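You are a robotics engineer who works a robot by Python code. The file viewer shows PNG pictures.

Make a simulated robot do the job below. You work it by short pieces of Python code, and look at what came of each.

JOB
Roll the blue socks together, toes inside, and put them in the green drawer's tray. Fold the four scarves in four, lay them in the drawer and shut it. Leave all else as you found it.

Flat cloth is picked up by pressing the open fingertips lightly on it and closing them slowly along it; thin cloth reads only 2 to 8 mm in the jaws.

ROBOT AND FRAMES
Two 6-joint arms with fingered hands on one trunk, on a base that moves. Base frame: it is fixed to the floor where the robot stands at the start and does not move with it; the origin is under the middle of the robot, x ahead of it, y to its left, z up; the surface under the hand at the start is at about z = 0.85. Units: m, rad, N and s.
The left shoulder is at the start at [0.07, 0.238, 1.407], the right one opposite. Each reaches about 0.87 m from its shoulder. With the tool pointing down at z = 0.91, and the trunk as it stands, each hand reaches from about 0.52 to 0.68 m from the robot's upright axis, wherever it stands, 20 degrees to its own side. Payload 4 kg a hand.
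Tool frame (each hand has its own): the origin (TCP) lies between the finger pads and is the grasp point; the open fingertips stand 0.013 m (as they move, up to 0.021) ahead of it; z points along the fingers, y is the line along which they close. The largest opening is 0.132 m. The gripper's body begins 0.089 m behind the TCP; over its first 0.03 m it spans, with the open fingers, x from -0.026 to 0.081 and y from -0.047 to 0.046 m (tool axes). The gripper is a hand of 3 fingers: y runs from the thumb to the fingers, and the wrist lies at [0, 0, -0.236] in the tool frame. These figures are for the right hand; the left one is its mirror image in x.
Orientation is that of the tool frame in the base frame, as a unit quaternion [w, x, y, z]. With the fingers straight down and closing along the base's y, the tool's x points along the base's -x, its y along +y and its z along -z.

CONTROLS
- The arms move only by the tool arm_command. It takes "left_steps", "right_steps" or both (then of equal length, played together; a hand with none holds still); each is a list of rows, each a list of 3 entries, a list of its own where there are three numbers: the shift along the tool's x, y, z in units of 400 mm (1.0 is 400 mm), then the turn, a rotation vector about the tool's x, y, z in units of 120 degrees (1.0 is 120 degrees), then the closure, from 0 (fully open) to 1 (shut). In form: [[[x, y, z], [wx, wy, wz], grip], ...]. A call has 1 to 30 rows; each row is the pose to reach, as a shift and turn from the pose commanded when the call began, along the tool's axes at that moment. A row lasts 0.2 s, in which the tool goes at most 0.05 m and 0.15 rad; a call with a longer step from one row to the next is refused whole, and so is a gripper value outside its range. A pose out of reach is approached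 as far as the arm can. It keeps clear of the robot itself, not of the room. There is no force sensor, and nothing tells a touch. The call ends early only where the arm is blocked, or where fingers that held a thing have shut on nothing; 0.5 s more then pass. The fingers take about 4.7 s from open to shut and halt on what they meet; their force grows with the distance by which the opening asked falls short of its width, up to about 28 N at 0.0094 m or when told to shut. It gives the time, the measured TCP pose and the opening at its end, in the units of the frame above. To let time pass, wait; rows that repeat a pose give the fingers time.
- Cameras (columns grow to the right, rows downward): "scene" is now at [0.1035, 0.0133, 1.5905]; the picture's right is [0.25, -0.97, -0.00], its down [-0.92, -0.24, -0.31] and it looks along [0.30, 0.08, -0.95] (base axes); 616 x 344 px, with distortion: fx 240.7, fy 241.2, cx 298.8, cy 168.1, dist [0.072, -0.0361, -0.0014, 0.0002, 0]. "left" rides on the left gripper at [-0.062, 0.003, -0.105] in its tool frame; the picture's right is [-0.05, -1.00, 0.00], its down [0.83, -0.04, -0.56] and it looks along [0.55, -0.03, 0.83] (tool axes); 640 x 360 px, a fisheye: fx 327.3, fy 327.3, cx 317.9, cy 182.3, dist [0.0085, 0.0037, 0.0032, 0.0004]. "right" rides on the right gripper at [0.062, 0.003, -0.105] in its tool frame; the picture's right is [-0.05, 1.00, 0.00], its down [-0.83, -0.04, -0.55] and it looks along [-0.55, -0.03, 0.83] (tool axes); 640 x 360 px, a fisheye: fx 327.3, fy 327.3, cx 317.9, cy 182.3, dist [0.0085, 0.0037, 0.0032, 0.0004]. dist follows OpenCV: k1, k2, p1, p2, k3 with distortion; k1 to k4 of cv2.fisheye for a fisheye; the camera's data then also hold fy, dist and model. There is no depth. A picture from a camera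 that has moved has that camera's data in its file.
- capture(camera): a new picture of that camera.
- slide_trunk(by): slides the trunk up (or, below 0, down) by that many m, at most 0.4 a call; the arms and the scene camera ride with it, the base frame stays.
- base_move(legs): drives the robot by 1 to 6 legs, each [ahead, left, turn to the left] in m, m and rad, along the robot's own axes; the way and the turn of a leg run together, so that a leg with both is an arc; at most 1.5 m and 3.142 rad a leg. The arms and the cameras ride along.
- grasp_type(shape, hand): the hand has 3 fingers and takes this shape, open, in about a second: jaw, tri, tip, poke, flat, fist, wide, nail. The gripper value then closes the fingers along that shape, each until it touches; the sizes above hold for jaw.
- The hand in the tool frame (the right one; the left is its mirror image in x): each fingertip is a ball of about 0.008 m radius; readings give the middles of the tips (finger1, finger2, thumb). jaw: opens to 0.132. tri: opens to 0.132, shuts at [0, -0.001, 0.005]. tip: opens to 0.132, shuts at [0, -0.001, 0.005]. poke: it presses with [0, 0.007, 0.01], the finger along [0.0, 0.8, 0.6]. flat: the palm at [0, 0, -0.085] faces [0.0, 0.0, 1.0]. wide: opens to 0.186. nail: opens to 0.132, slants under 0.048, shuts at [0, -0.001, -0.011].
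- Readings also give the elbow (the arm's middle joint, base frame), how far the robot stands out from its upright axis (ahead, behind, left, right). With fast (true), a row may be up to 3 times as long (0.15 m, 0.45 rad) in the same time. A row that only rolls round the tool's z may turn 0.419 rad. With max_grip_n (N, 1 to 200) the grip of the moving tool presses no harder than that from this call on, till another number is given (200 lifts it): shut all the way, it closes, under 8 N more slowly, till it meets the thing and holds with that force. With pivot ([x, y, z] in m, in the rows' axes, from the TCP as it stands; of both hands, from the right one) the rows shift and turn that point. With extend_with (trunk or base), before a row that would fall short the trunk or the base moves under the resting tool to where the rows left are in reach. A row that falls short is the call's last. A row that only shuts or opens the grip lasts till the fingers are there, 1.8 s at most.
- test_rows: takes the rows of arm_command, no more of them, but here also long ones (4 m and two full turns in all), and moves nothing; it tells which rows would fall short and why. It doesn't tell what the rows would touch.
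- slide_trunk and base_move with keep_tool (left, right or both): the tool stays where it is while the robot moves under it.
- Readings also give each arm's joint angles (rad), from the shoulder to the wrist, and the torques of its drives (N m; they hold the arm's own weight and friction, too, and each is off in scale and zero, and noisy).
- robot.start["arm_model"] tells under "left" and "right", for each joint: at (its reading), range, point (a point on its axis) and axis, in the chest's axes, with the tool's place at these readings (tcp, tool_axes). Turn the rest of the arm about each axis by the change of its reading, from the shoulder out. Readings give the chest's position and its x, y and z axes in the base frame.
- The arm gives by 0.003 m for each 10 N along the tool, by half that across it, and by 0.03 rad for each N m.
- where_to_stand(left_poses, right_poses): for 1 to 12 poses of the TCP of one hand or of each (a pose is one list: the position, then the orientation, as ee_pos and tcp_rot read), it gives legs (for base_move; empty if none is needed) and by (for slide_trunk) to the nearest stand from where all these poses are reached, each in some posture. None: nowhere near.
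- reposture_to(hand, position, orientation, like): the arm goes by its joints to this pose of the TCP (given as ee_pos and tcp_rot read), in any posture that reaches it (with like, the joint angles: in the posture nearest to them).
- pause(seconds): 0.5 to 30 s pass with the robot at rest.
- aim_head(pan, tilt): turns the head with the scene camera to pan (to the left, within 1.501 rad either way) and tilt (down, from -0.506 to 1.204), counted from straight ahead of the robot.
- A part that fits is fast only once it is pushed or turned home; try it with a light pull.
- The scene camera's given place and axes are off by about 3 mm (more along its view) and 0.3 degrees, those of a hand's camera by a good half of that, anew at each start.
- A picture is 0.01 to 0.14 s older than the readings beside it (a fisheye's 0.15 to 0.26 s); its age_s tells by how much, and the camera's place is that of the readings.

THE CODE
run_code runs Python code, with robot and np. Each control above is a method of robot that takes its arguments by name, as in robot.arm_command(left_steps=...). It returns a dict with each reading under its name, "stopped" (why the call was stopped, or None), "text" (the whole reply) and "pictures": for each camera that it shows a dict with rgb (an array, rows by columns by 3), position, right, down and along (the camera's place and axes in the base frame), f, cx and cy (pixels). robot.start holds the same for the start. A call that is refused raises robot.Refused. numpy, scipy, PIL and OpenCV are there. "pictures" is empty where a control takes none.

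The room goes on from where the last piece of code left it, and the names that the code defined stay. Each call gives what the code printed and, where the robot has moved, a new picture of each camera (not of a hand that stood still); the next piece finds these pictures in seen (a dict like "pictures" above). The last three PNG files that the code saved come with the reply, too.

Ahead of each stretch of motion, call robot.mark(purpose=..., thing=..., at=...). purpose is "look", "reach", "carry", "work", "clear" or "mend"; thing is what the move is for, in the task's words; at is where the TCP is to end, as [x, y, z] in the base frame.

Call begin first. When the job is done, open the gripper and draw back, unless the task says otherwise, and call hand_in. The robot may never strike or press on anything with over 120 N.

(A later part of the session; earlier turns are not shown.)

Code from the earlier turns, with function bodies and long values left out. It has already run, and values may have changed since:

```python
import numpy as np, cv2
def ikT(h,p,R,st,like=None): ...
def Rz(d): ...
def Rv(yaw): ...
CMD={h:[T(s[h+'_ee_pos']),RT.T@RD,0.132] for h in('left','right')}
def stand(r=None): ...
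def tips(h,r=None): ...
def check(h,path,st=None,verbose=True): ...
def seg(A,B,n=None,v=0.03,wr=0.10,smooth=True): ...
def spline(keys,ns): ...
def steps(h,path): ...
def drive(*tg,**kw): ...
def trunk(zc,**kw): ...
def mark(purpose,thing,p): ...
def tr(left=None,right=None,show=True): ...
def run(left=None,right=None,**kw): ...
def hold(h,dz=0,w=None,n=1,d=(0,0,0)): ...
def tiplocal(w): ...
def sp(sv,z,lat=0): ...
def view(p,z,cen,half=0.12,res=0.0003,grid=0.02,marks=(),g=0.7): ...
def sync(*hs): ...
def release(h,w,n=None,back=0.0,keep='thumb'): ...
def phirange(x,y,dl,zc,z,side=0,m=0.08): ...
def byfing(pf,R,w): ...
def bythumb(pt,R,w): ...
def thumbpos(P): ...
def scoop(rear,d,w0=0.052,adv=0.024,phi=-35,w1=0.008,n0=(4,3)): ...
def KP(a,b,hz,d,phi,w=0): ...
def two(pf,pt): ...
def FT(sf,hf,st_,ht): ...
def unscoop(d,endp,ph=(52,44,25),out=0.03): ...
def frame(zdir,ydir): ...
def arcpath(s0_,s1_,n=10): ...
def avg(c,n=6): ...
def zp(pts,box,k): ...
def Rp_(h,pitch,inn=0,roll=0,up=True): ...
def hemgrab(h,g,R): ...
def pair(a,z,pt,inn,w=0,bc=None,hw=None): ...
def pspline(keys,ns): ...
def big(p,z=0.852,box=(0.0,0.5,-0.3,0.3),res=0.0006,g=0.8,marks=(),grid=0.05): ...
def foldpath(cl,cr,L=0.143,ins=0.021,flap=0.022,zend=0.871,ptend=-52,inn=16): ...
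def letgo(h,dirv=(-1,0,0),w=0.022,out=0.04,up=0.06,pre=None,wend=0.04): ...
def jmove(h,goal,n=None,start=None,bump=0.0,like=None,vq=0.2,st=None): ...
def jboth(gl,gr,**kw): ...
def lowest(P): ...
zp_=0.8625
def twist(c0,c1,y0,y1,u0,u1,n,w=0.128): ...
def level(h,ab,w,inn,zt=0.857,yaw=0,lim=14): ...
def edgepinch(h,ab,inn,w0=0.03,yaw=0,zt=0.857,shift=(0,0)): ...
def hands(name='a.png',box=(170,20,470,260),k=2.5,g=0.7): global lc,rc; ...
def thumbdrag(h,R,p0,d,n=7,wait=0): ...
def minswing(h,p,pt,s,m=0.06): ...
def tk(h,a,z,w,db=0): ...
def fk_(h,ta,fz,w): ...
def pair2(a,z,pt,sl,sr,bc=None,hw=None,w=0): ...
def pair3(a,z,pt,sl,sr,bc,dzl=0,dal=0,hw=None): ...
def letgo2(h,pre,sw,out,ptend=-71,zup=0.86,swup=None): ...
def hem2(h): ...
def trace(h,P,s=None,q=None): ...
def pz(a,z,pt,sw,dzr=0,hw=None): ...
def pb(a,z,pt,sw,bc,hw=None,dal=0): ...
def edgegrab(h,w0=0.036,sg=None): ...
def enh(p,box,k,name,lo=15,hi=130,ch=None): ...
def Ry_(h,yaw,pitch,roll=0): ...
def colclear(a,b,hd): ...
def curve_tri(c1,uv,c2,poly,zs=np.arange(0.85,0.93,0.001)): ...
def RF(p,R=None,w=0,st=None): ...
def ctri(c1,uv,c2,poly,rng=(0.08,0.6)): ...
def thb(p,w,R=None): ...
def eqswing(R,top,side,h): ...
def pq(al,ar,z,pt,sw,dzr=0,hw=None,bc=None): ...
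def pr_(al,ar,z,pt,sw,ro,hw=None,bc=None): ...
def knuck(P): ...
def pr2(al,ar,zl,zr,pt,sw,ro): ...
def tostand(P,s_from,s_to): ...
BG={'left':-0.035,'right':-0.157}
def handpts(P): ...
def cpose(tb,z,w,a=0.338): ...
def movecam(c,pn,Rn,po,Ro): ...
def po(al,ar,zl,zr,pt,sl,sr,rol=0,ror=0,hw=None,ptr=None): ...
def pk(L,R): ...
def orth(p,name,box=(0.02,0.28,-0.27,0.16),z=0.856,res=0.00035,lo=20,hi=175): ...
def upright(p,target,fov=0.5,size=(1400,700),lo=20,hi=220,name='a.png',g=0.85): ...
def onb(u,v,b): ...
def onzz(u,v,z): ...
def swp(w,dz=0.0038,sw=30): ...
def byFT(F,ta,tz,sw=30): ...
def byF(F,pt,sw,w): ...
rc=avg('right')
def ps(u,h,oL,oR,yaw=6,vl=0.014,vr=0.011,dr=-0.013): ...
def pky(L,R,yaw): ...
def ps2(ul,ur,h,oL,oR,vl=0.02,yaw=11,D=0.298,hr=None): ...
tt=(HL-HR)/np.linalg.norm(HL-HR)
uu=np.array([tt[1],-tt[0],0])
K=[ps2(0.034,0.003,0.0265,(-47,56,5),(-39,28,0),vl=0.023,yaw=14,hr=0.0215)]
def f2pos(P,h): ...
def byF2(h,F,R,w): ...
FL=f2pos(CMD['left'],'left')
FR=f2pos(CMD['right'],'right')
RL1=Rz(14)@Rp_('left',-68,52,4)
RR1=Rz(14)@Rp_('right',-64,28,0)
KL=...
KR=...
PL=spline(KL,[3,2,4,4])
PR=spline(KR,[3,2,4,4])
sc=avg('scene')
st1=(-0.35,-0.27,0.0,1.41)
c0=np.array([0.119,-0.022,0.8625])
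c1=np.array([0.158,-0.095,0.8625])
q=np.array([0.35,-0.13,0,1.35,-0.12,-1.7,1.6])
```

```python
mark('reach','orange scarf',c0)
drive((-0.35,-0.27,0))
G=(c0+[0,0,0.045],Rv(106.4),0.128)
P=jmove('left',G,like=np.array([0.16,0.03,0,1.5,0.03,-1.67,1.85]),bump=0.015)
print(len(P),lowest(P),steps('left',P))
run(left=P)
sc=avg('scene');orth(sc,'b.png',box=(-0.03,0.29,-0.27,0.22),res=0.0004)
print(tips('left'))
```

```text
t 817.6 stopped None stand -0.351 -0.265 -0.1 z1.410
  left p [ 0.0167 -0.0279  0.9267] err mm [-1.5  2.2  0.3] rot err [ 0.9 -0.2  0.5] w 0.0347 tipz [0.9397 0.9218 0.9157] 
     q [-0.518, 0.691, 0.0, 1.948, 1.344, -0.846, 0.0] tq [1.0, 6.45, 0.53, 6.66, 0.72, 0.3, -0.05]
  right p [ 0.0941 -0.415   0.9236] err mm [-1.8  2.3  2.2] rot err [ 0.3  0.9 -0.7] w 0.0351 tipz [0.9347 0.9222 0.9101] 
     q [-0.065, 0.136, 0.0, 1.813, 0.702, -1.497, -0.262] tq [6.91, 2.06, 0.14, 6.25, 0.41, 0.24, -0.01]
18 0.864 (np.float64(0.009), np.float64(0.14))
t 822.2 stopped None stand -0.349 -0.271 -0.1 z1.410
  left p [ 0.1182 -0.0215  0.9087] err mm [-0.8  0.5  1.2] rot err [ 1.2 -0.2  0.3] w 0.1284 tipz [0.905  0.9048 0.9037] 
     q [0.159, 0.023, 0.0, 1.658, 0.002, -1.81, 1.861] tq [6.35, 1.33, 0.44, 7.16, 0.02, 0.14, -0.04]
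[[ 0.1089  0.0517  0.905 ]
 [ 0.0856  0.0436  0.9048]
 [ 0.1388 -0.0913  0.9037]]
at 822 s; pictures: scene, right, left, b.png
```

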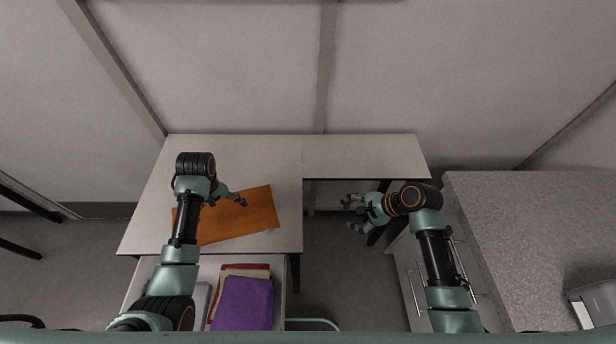

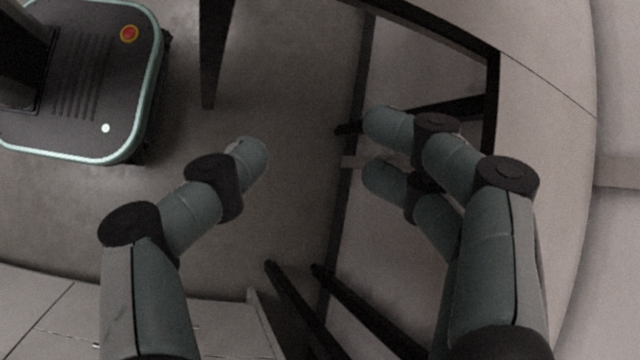

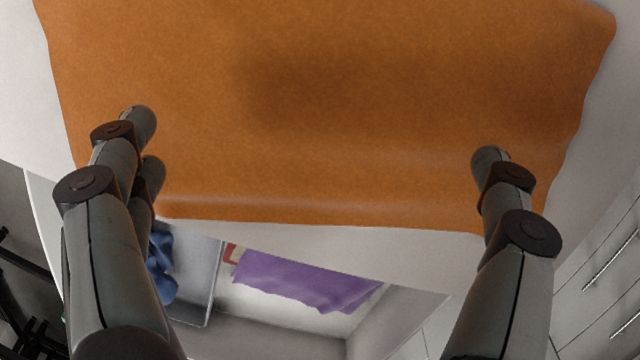

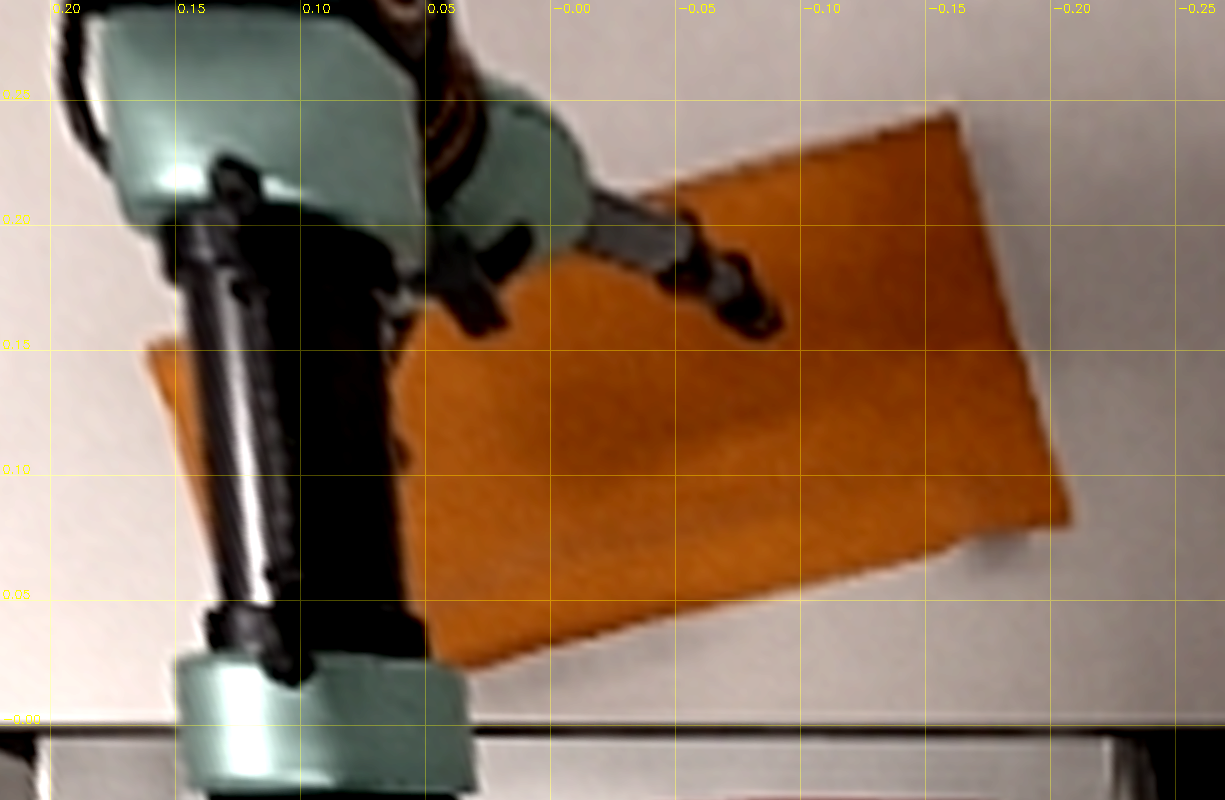

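```python
def tw2(us): return [(np.r_[(c0+(c1-c0)*u)[:2]+[0.028*np.sin(np.pi*min(u,1)),0],zp_],Rv(106.4-109*u),0.128) for u in us]
P=seg(CMD['left'],(c0,Rv(106.4),0.128),n=5)+tw2(np.r_[0.025,np.linspace(0.07,0.88,17)])
check('left',P)
mark('work','orange scarf: turn the strip for the second fold',c1)
run(left=P)
sc=avg('scene');orth(sc,'b.png',box=(-0.06,0.38,-0.3,0.12),res=0.0005)
lc=avg('left');enh(lc,(0,0,640,360),2,'a.png',lo=10,hi=220)
```

```text
check left rows 23 worst margin,joint,row (0.096, 1, 22) max jump 0.10 q end [ 0.31 -0.12  0.    1.29 -0.11 -1.61  0.22]
t 827.2 stopped None stand -0.350 -0.271 -0.1 z1.410
  left p [ 0.1626 -0.085   0.8637] err mm [-1.   1.3  1.2] rot err [ 0.9 -0.   0.6] w 0.1275 tipz [0.8586 0.859  0.8599] 
     q [0.302, -0.127, 0.0, 1.316, -0.136, -1.618, 0.225] tq [7.55, -0.85, 0.49, 5.95, -0.07, -0.06, -0.04]
at 827 s; pictures: scene, left, b.png, a.png
```

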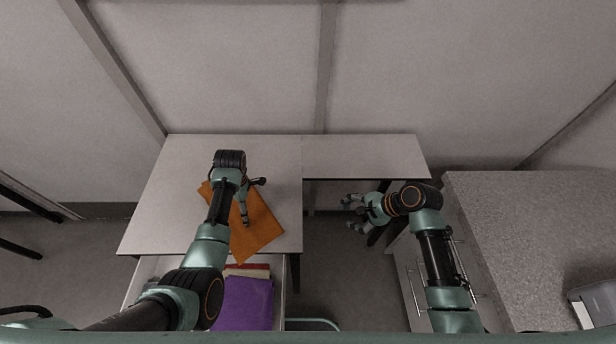

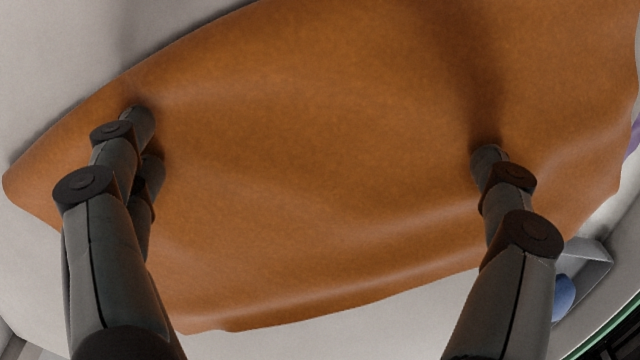

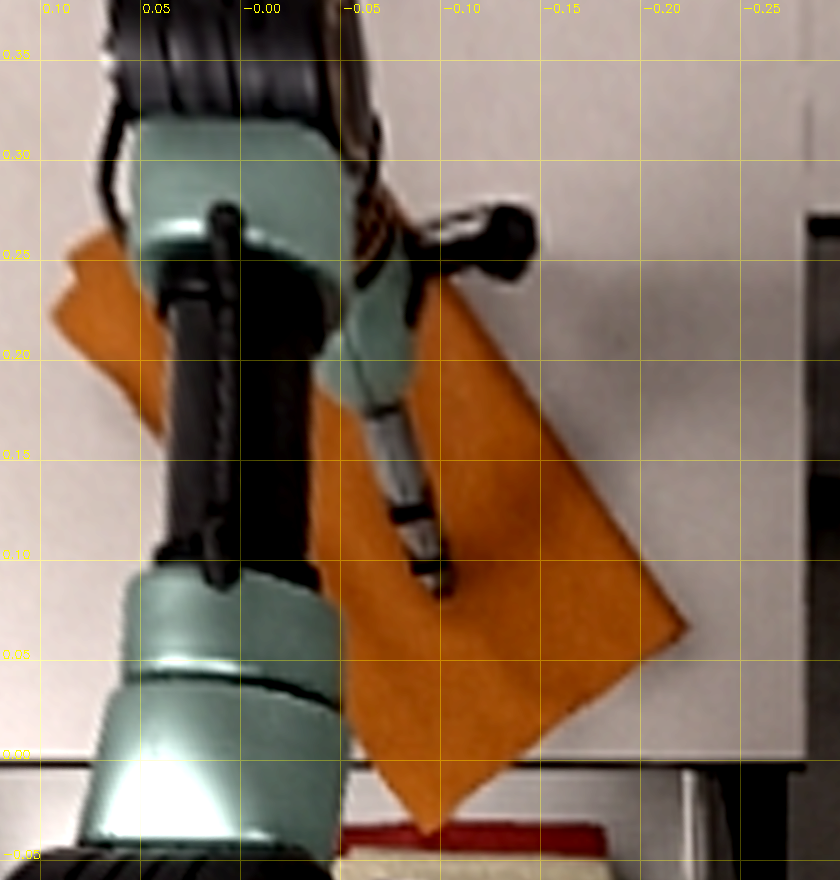

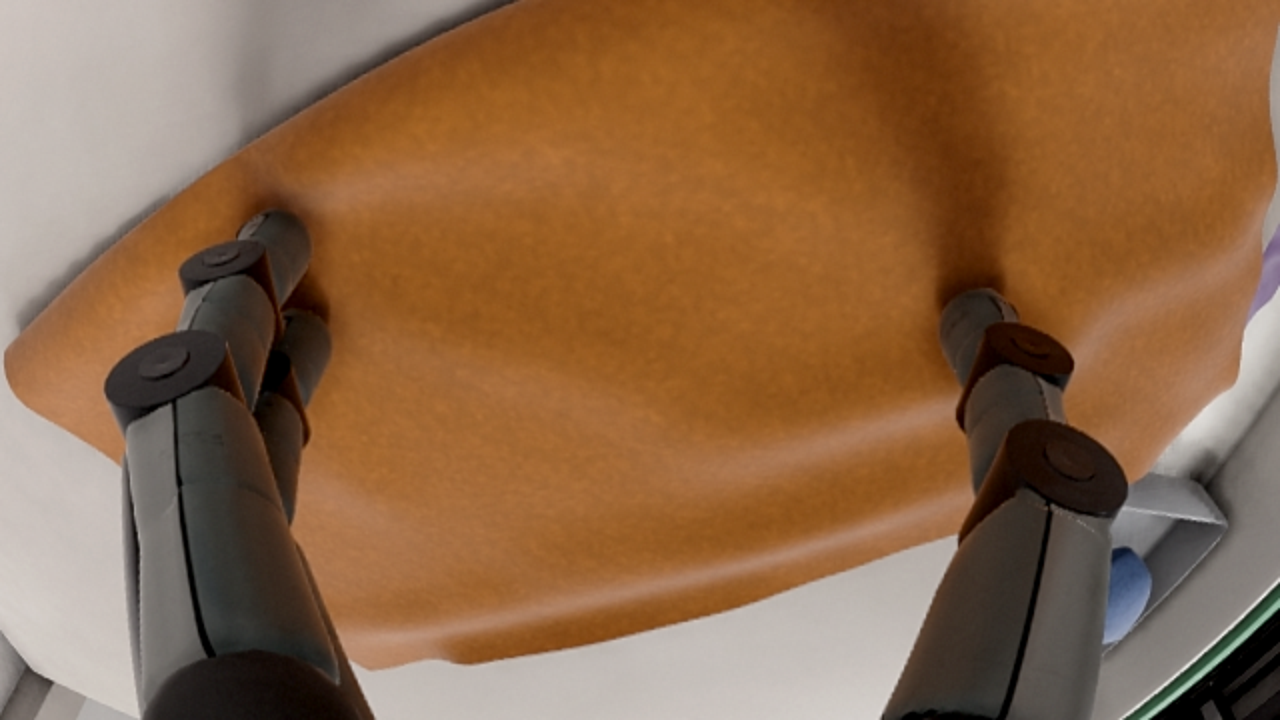

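```python
cA=CMD['left'][0].copy();yA=106.4-109*0.88
def tw3(cA,cB,yA,yB,us,z): return [(np.r_[(cA+(cB-cA)*u)[:2],z],Rv(yA+(yB-yA)*u),0.128) for u in us]
cB=np.array([0.160,-0.088,0]);yB=-12
P=tw3(cA,cB,yA,yB,[0,0.08,0.25,0.45,0.65,0.85,1.0],0.8605)
check('left',P)
run(left=P)
sc=avg('scene');orth(sc,'b.png',box=(-0.06,0.38,-0.3,0.12),res=0.0005)
lc=avg('left');enh(lc,(0,0,640,360),2,'a.png',lo=10,hi=220);print(tips('left'))
```

```text
check left rows 7 worst margin,joint,row (0.088, 1, 6) max jump 0.08 q end [ 0.3  -0.12  0.    1.3  -0.12 -1.61 -0.17]
t 828.9 stopped None stand -0.350 -0.271 -0.1 z1.410
  left p [ 0.1604 -0.0868  0.8633] err mm [0.4 1.2 2.8] rot err [ 1.2 -0.5  0.6] w 0.1273 tipz [0.8581 0.8588 0.8594] 
     q [0.29, -0.136, 0.0, 1.328, -0.15, -1.613, -0.164] tq [5.73, -2.07, 0.51, 5.33, 0.06, 0.12, -0.13]
[[ 0.2294 -0.1127  0.8581]
 [ 0.2331 -0.0884  0.8588]
 [ 0.089  -0.072   0.8594]]
at 829 s; pictures: scene, left, b.png, a.png
```

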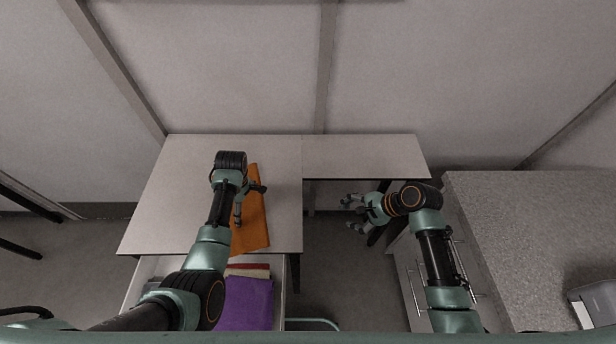

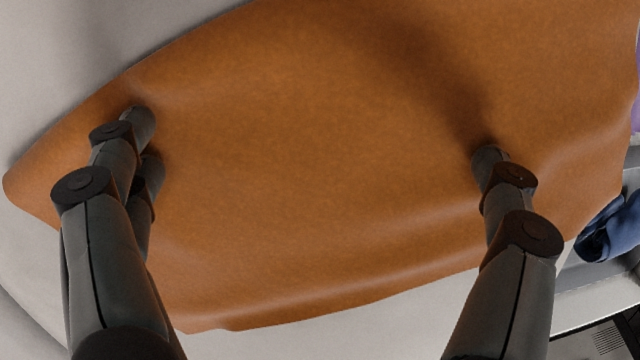

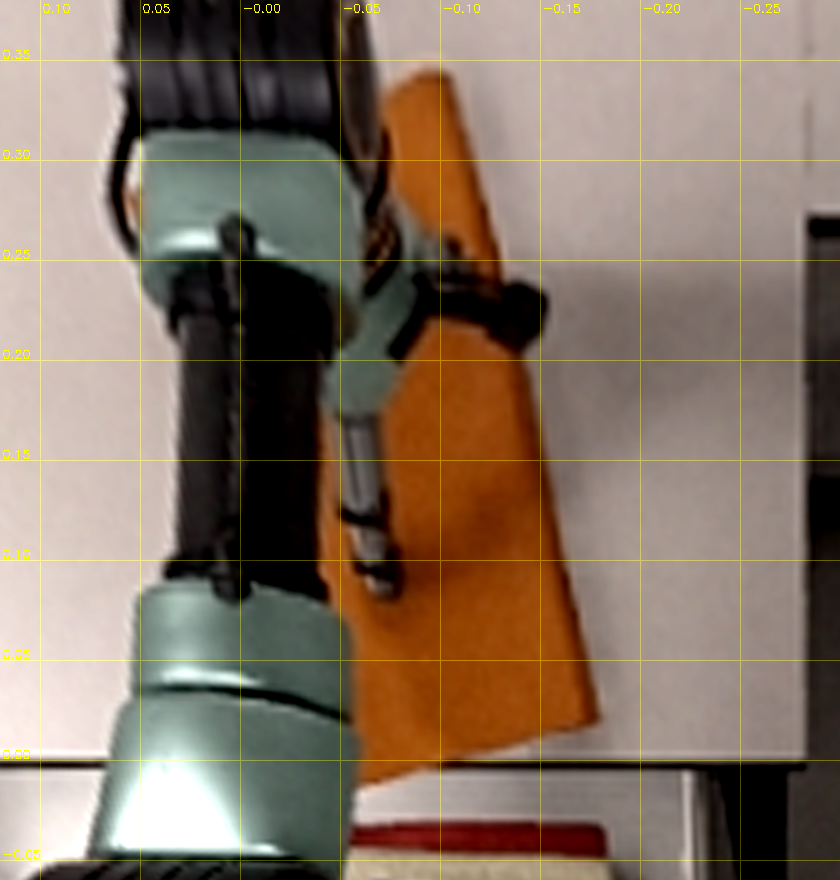

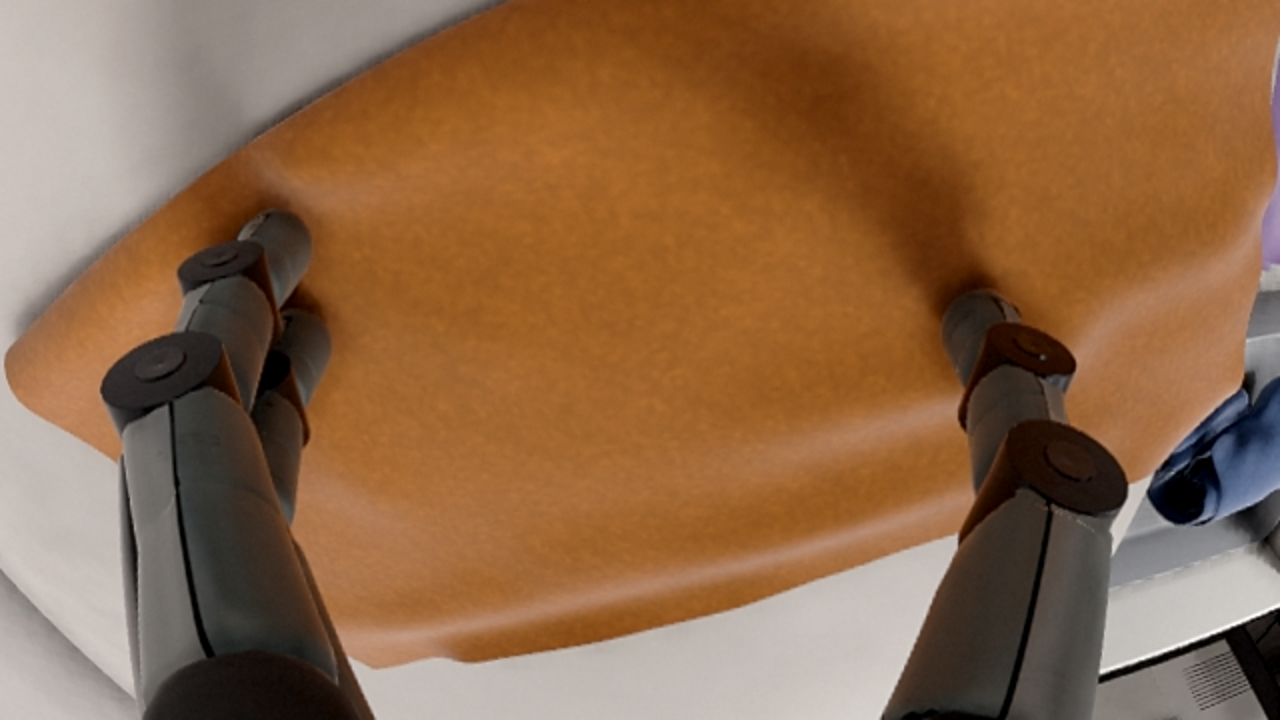

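```python
cA=CMD['left'][0].copy()
P=tw3(cA,np.array([0.147,-0.097,0]),-12,-26,[0.15,0.4,0.65,0.88,1.0],0.8608)
check('left',P)
run(left=P)
sc=avg('scene');orth(sc,'b.png',box=(-0.06,0.38,-0.3,0.12),res=0.0005)
lc=avg('left');orth(lc,'a.png',box=(-0.06,0.38,-0.3,0.12),res=0.0005,z=0.854,hi=220)
```

```text
check left rows 5 worst margin,joint,row (0.035, 1, 4) max jump 0.06 q end [ 0.26 -0.15  0.    1.36 -0.15 -1.62 -0.42]
t 830.3 stopped None stand -0.350 -0.271 -0.1 z1.410
  left p [ 0.148  -0.096   0.8636] err mm [1.  1.  2.8] rot err [ 1.1 -0.5  0.7] w 0.1284 tipz [0.8582 0.8588 0.86  ] 
     q [0.248, -0.162, 0.0, 1.384, -0.176, -1.621, -0.41] tq [4.94, -2.49, 0.64, 4.71, 0.07, -0.1, -0.07]
at 830 s; pictures: scene, left, b.png, a.png
```

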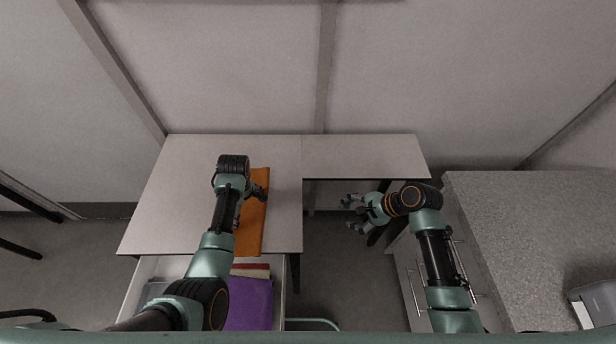

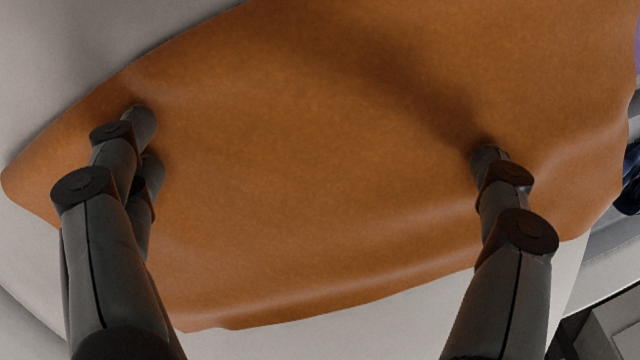

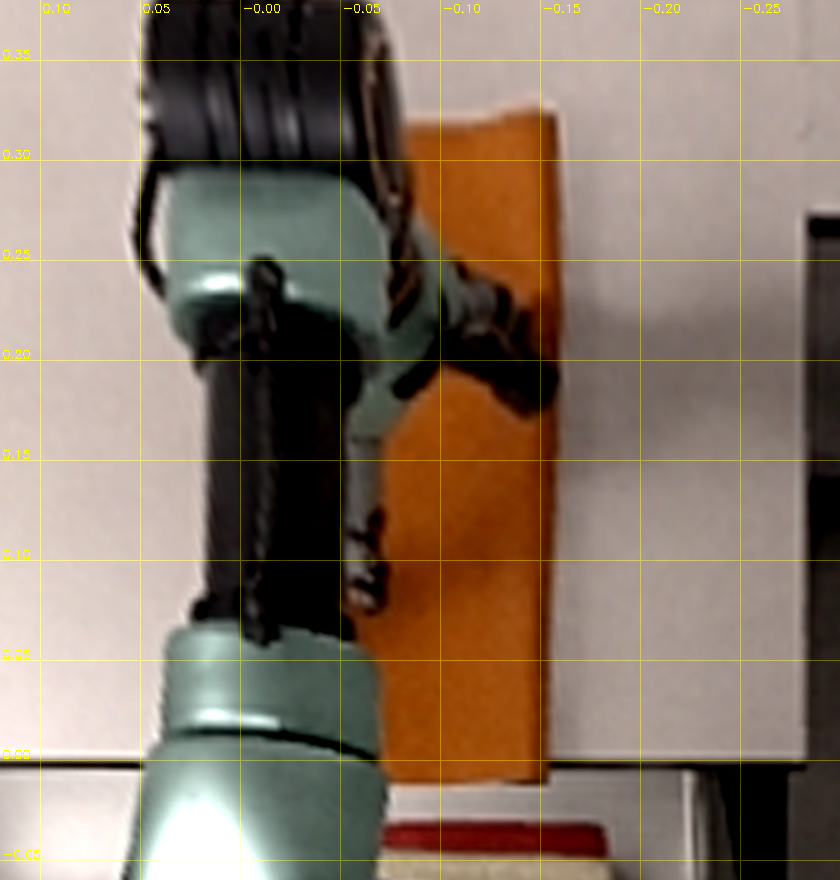

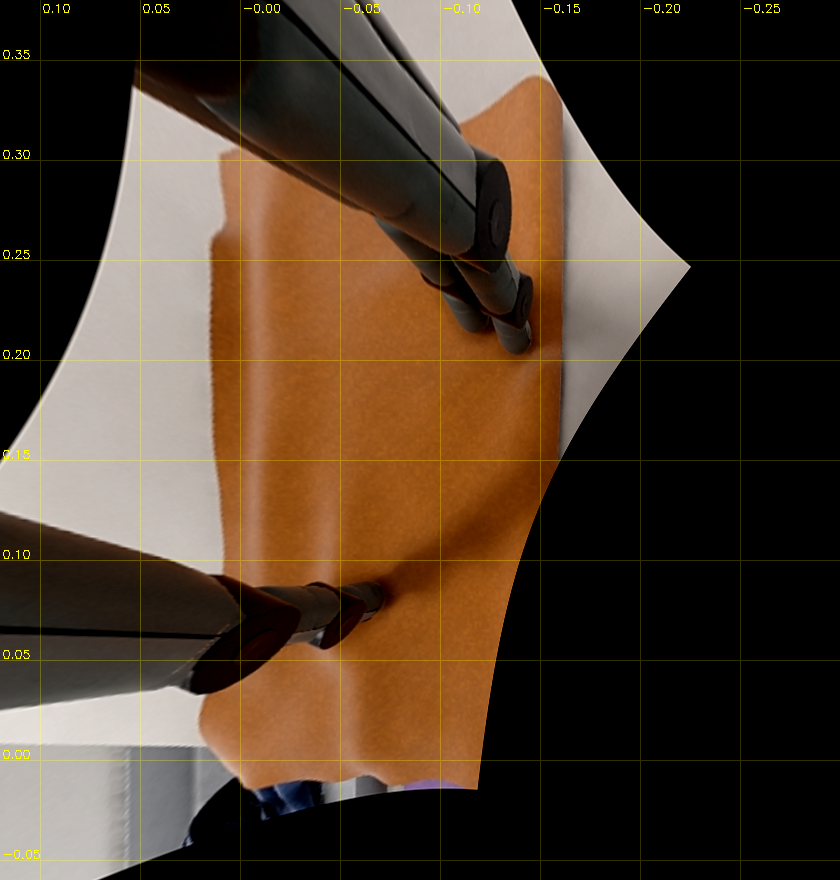

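```python
st=stand();st2=(-0.745,-0.072,0,1.34)
preL=(np.array([-0.09,0.017,0.915]),Rp_('left',-42,27),0.04);preR=(np.array([-0.09,-0.172,0.915]),Rp_('right',-42,25),0.04)
gL=tostand(preL,st,st2);gR=tostand(preR,st,st2);print(gL[0],gR[0])
H=hold('left',dz=0.045,n=3)
JL=jmove('left',gL,start=H[-1]);JR=jmove('right',gR,n=len(JL)+3)
PL=H+JL;PR=JR
check('left',PL);check('right',PR);print(lowest(PL[3:]),lowest(PR),steps('left',PL),steps('right',PR))
print(min(np.linalg.norm(a[0]-b[0]) for a,b in zip(PL,PR)))
print([np.round(x[0],3).tolist() for x in PR[::4]])
```

```text
[ 0.3053 -0.1837  0.9849] [ 0.3049 -0.3727  0.9849]
 check left rows 19 worst margin,joint,row (0.002, 1, 2) max jump 0.06 q end [ 0.26 -0.11  0.    1.45  0.47 -0.96 -0.35]
 check right rows 19 worst margin,joint,row (0.138, 1, 18) max jump 0.04 q end [ 0.25 -0.1   0.    1.47  0.44 -0.96 -0.32]
0.883 0.901 (np.float64(0.0162), np.float64(0.076)) (np.float64(0.0147), np.float64(0.035))
0.189
[[0.103, -0.416, 0.922], [0.146, -0.409, 0.927], [0.2, -0.399, 0.94], [0.253, -0.388, 0.958], [0.293, -0.377, 0.978]]
at 830 s; pictures: none, as the robot has not moved
```

```python
p,R,w=CMD['left']
H=[(p+[0,0,0.01],R,w),(p+[0.003,0.002,0.028],R,w),(p+[0.01,0.003,0.046],R,w-0.004)]
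JL=jmove('left',gL,start=H[-1]);JR=jmove('right',gR,n=len(JL)+3)
PL=H+JL;PR=JR
check('left',PL)
mark('reach','orange scarf: near end',(-0.01,-0.08,0.86))
run(PL,PR)
drive((-0.745,-0.072,0));trunk(1.34)
sc=avg('scene');orth(sc,'b.png',box=(-0.06,0.38,-0.3,0.12),res=0.0005)
hands('a.png',box=(120,0,520,300),k=2)
```

```text
check left rows 19 worst margin,joint,row (0.028, 1, 0) max jump 0.06 q end [ 0.26 -0.11  0.    1.45  0.47 -0.96 -0.35]
TEST {'left hand would fall short': "row 3 (row 3: the arm would meet the robot's body; short by 0.017 m and 0.0 rad; another posture of the arm reaches the last pose; with extend_with the robot looks for a place from which the rows are in reach)"} idx [ 0  1  2  3  4  5  6  7  8  9 10 11 12 13 14 15 16 17 18]
Traceback (most recent call last):
  File "code325", line 8, in <module>
    run(PL,PR)
    ~~~^^^^^^^
  File "code17", line 10, in run
    assert tr(left,right)
           ~~^^^^^^^^^^^^
AssertionError
at 830 s; pictures: scene
```

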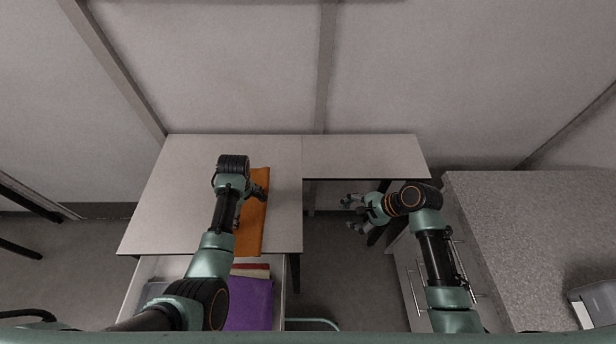

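```python
H=[(p+[0.001,0.001,0.01],R,w),(p+[0.010,0.008,0.028],R,w),(p+[0.026,0.014,0.046],R,w-0.004)]
JL=jmove('left',gL,start=H[-1]);JR=jmove('right',gR,n=len(JL)+3)
PL=H+JL;PR=JR
check('left',PL)
run(PL,PR)
drive((-0.745,-0.072,0));trunk(1.34)
sc=avg('scene');orth(sc,'b.png',box=(-0.06,0.38,-0.3,0.12),res=0.0005)
hands('a.png',box=(120,0,520,300),k=2)
```

```text
check left rows 19 worst margin,joint,row (0.034, 1, 0) max jump 0.06 q end [ 0.26 -0.11  0.    1.45  0.47 -0.96 -0.35]
t 835.2 stopped None stand -0.348 -0.271 -0.1 z1.410
  left p [ 0.3046 -0.1825  0.9834] err mm [-0.6  1.1 -1.5] rot err [ 1.4 -0.4  0.4] w 0.0398 tipz [1.0047 0.9963 0.9589] 
     q [0.246, -0.12, 0.0, 1.477, 0.433, -0.958, -0.346] tq [8.3, -1.95, 0.62, 8.12, 0.51, 0.64, 0.0]
  right p [ 0.3045 -0.3762  0.9845] err mm [-0.4 -3.5 -0.4] rot err [ 0.5  0.8 -0.6] w 0.0384 tipz [1.005  0.9976 0.9604] 
     q [0.246, -0.089, 0.0, 1.491, 0.442, -0.974, -0.298] tq [11.61, -2.3, 0.18, 7.16, 0.38, 0.47, 0.03]
t 838.1 stopped None stand -0.744 -0.071 -0.2 z1.410
  left p [-0.0904  0.0154  0.9827] err mm [-0.6  1.1 -1.5] rot err [ 1.4 -0.4  0.4] w 0.0398 tipz [1.004  0.9955 0.9583] 
     q [0.248, -0.12, 0.0, 1.475, 0.431, -0.958, -0.346] tq [7.77, -2.3, 0.63, 8.25, 0.38, 0.54, 0.04]
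  right p [-0.0908 -0.1776  0.9832] err mm [-0.4 -3.5 -0.4] rot err [ 0.5  0.8 -0.6] w 0.0384 tipz [1.0036 0.9962 0.9591] 
     q [0.25, -0.089, 0.0, 1.487, 0.442, -0.974, -0.298] tq [10.76, -2.15, 0.17, 7.04, 0.37, 0.5, 0.04]
t 839.5 stopped None stand -0.747 -0.070 -0.2 z1.340
  left p [-0.0928  0.0162  0.9152] err mm [-0.6  1.1 -1.5] rot err [ 1.4 -0.4  0.4] w 0.0398 tipz [0.9365 0.9281 0.8907] 
     q [0.248, -0.12, 0.0, 1.48, 0.431, -0.962, -0.344] tq [8.02, -2.4, 0.54, 7.79, 0.55, 0.72, -0.06]
  right p [-0.0932 -0.1767  0.9161] err mm [-0.4 -3.5 -0.4] rot err [ 0.5  0.8 -0.6] w 0.0384 tipz [0.9366 0.9292 0.892 ] 
     q [0.25, -0.089, 0.0, 1.492, 0.442, -0.977, -0.297] tq [11.02, -1.33, 0.17, 6.81, 0.52, 0.69, -0.05]
at 839 s; pictures: scene, right, left, b.png, a.png
```

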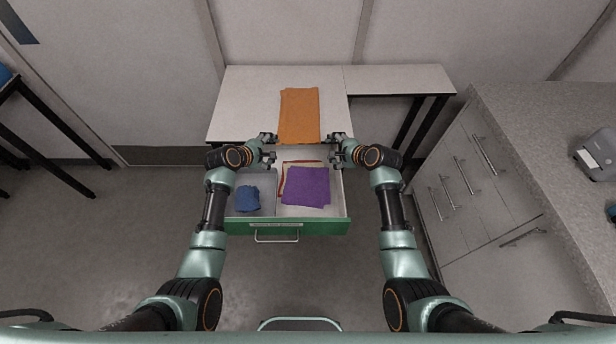

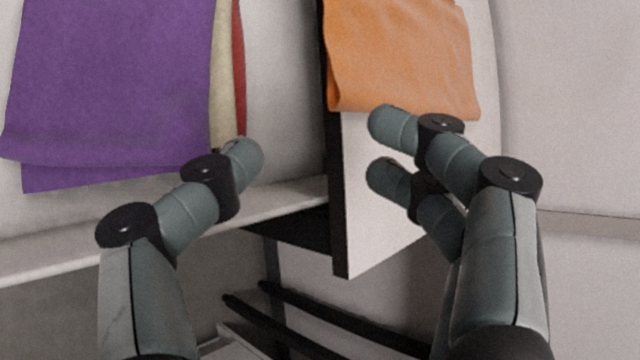

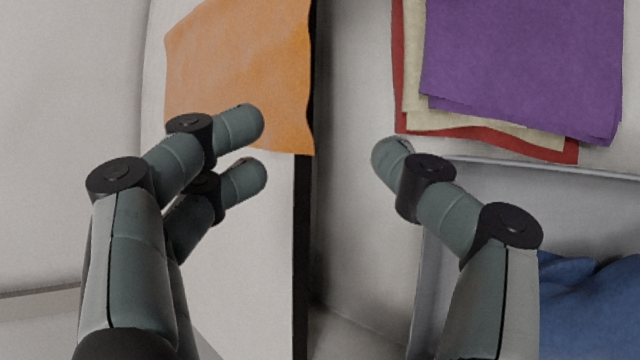

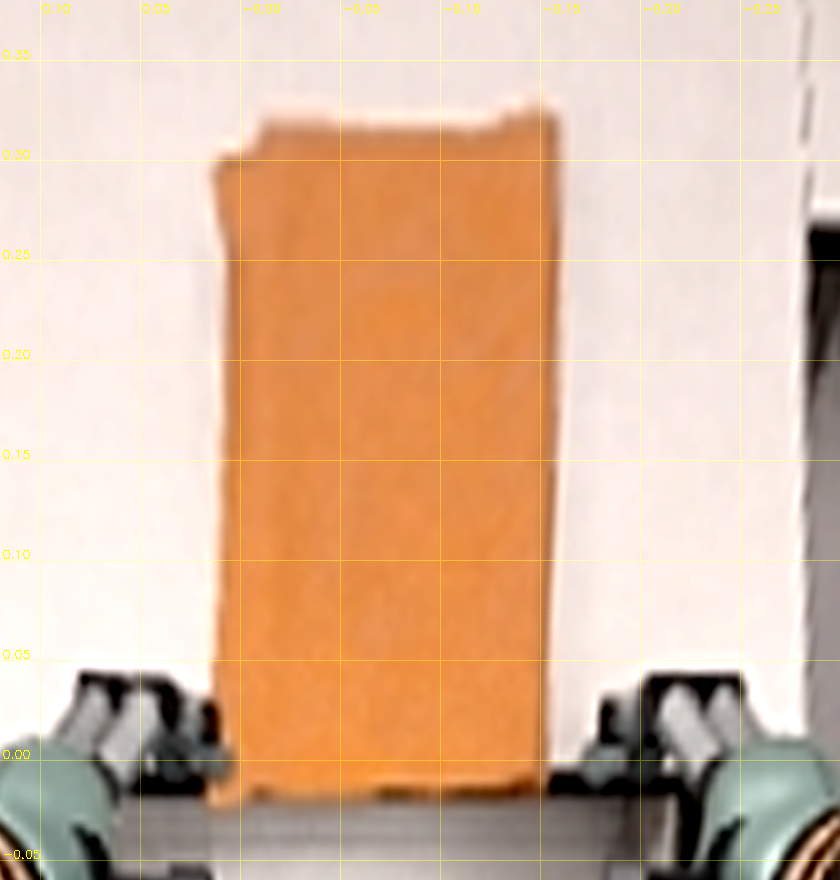

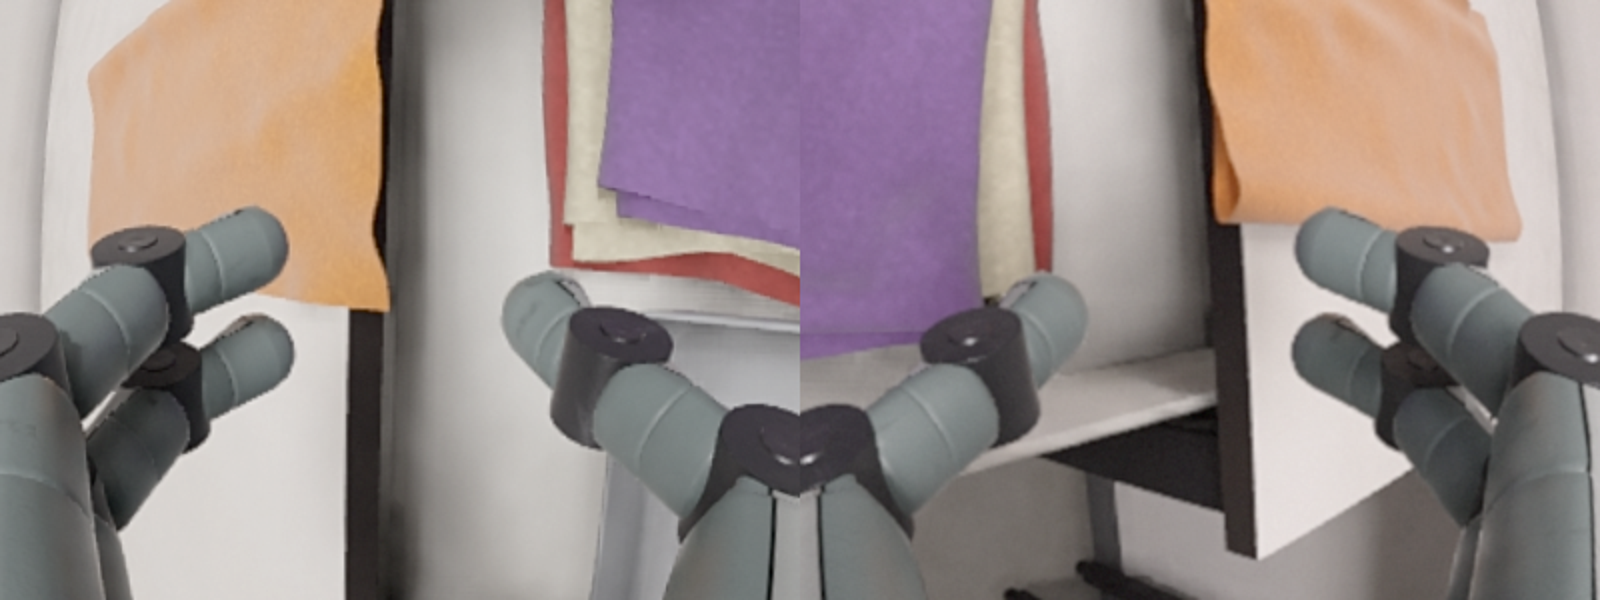

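```python
fl=upright(lc,(-0.008,-0.04,0.85),fov=1.1,size=(1400,600),lo=20,hi=240,name='a.png')
frr=upright(rc,(-0.008,-0.09,0.85),fov=1.1,size=(1400,600),lo=20,hi=240,name='b.png')
orth(sc,'c.png',box=(-0.07,0.06,-0.2,0.06),res=0.0002,z=0.852,lo=40,hi=230)
print(lc['position'],rc['position'],BG)
```

```text
[-0.1813  0.0068  0.9988] [-0.1795 -0.1653  1.0012] {'left': -0.035, 'right': -0.157}
at 839 s; pictures: a.png, b.png, c.png
```

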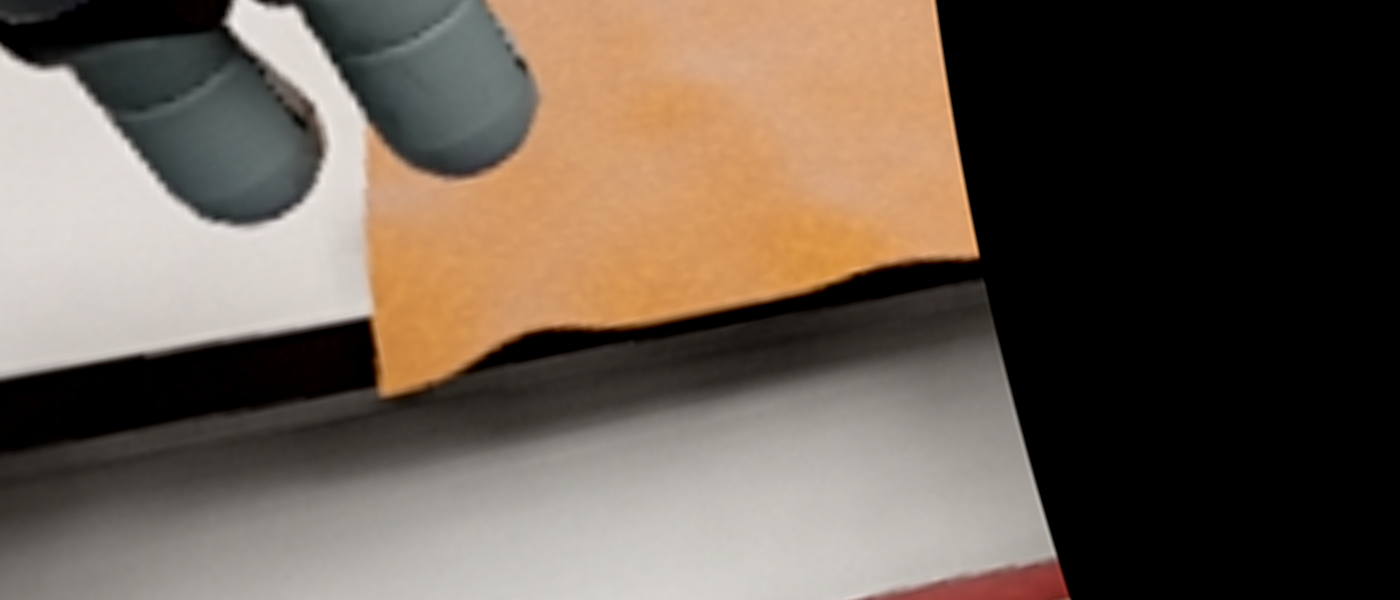

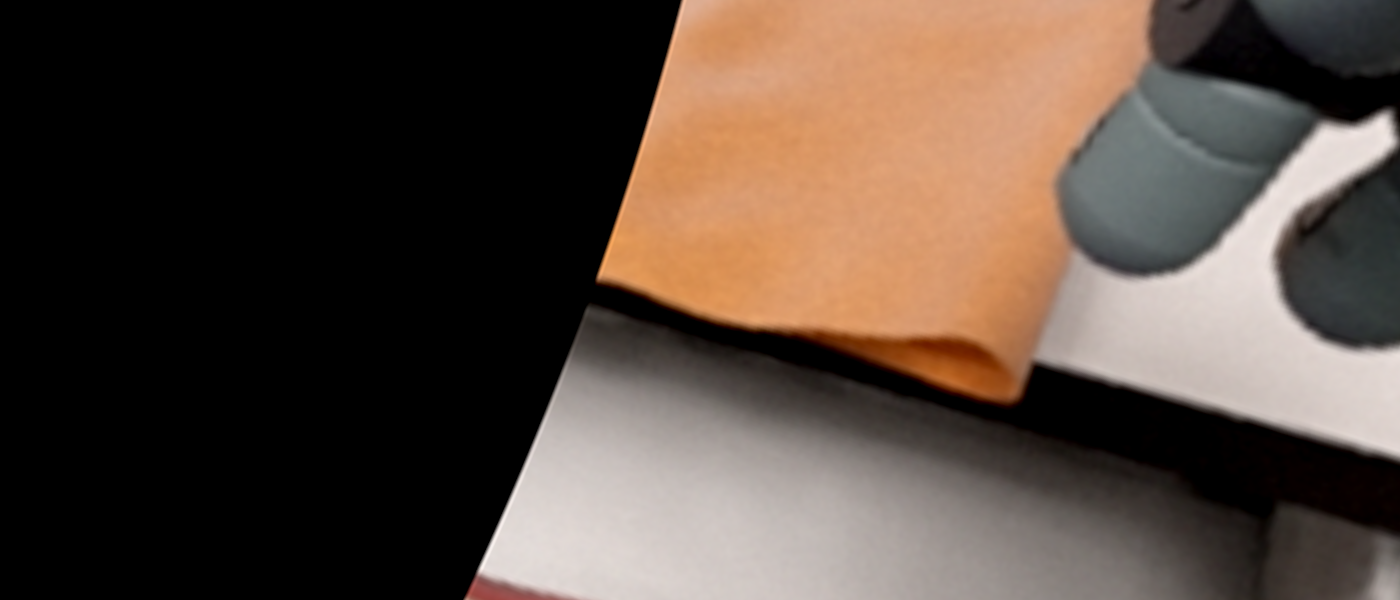

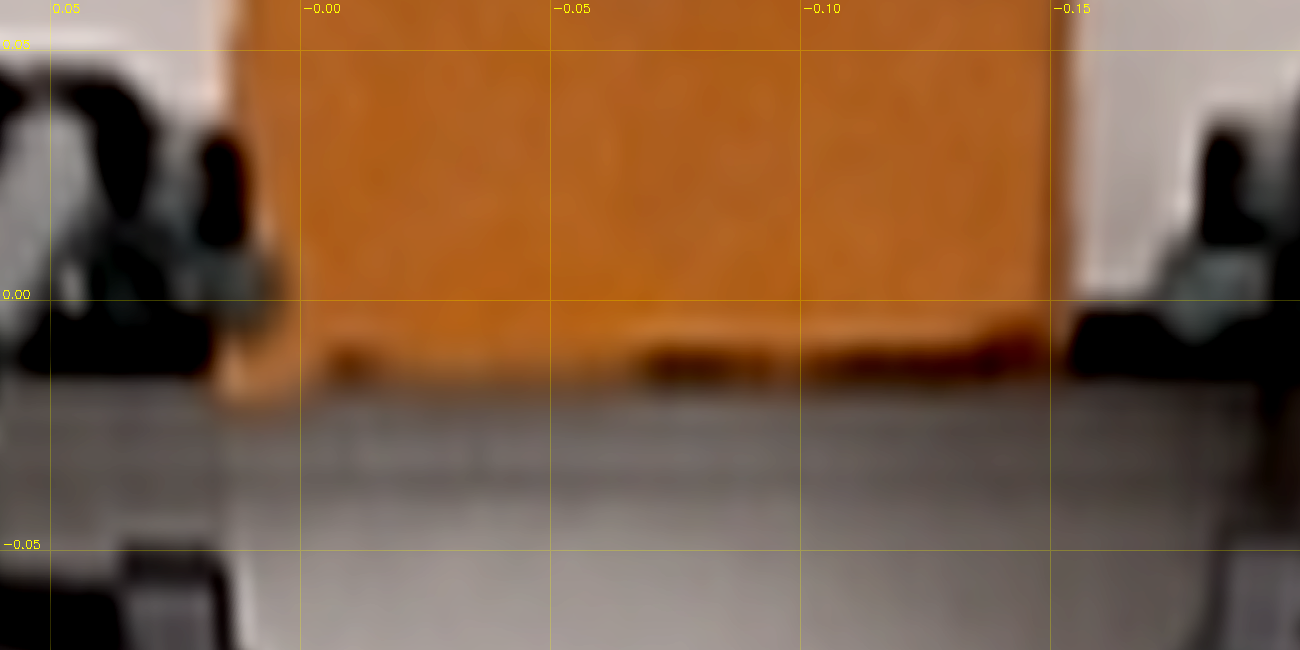

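```python
BG={'left':-0.027,'right':-0.138};RG={'left':Rp_('left',-42,24),'right':Rp_('right',-42,22)}
PL=edgegrab('left');PR=edgegrab('right')
check('left',PL);check('right',PR);print(tr(PL,PR),PL[-1][0],PR[-1][0])
# first part: up to the fingers on the cloth
run(PL[:10],PR[:10])
hands('a.png',box=(120,0,520,300),k=2);print(tips('left'),tips('right'))
```

```text
check left rows 25 worst margin,joint,row (0.082, 1, 3) max jump 0.19 q end [ 0.64 -0.16  0.    0.68  0.5  -0.56 -0.47]
 check right rows 25 worst margin,joint,row (0.115, 1, 3) max jump 0.18 q end [ 0.62 -0.14  0.    0.73  0.46 -0.58 -0.43]
True [-0.0054 -0.0254  0.8574] [-0.0054 -0.1395  0.8574]
t 842.0 stopped None stand -0.746 -0.070 -0.2 z1.340
  left p [ 0.0035 -0.0219  0.8519] err mm [-0.2  3.5 -3.1] rot err [ 1.2 -0.4  0.5] w 0.0363 tipz [0.8717 0.8654 0.8294] 
     q [0.681, -0.161, 0.0, 0.607, 0.506, -0.506, -0.487] tq [12.37, -1.87, 0.52, 7.27, 0.4, 0.63, -0.02]
  right p [ 0.0031 -0.1434  0.8525] err mm [-0.6 -3.9 -2.3] rot err [ 0.7  0.5 -0.5] w 0.0357 tipz [0.8719 0.8656 0.8298] 
     q [0.663, -0.133, 0.0, 0.654, 0.511, -0.546, -0.457] tq [16.41, -2.64, 0.14, 6.24, 0.37, 0.57, -0.02]
[[ 0.0204 -0.0356  0.8717]
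 [ 0.028  -0.0131  0.8654]
 [-0.012  -0.0231  0.8294]] [[ 0.0217 -0.1309  0.8719]
 [ 0.0288 -0.1532  0.8656]
 [-0.0127 -0.142   0.8298]]
at 842 s; pictures: scene, right, left, a.png
```

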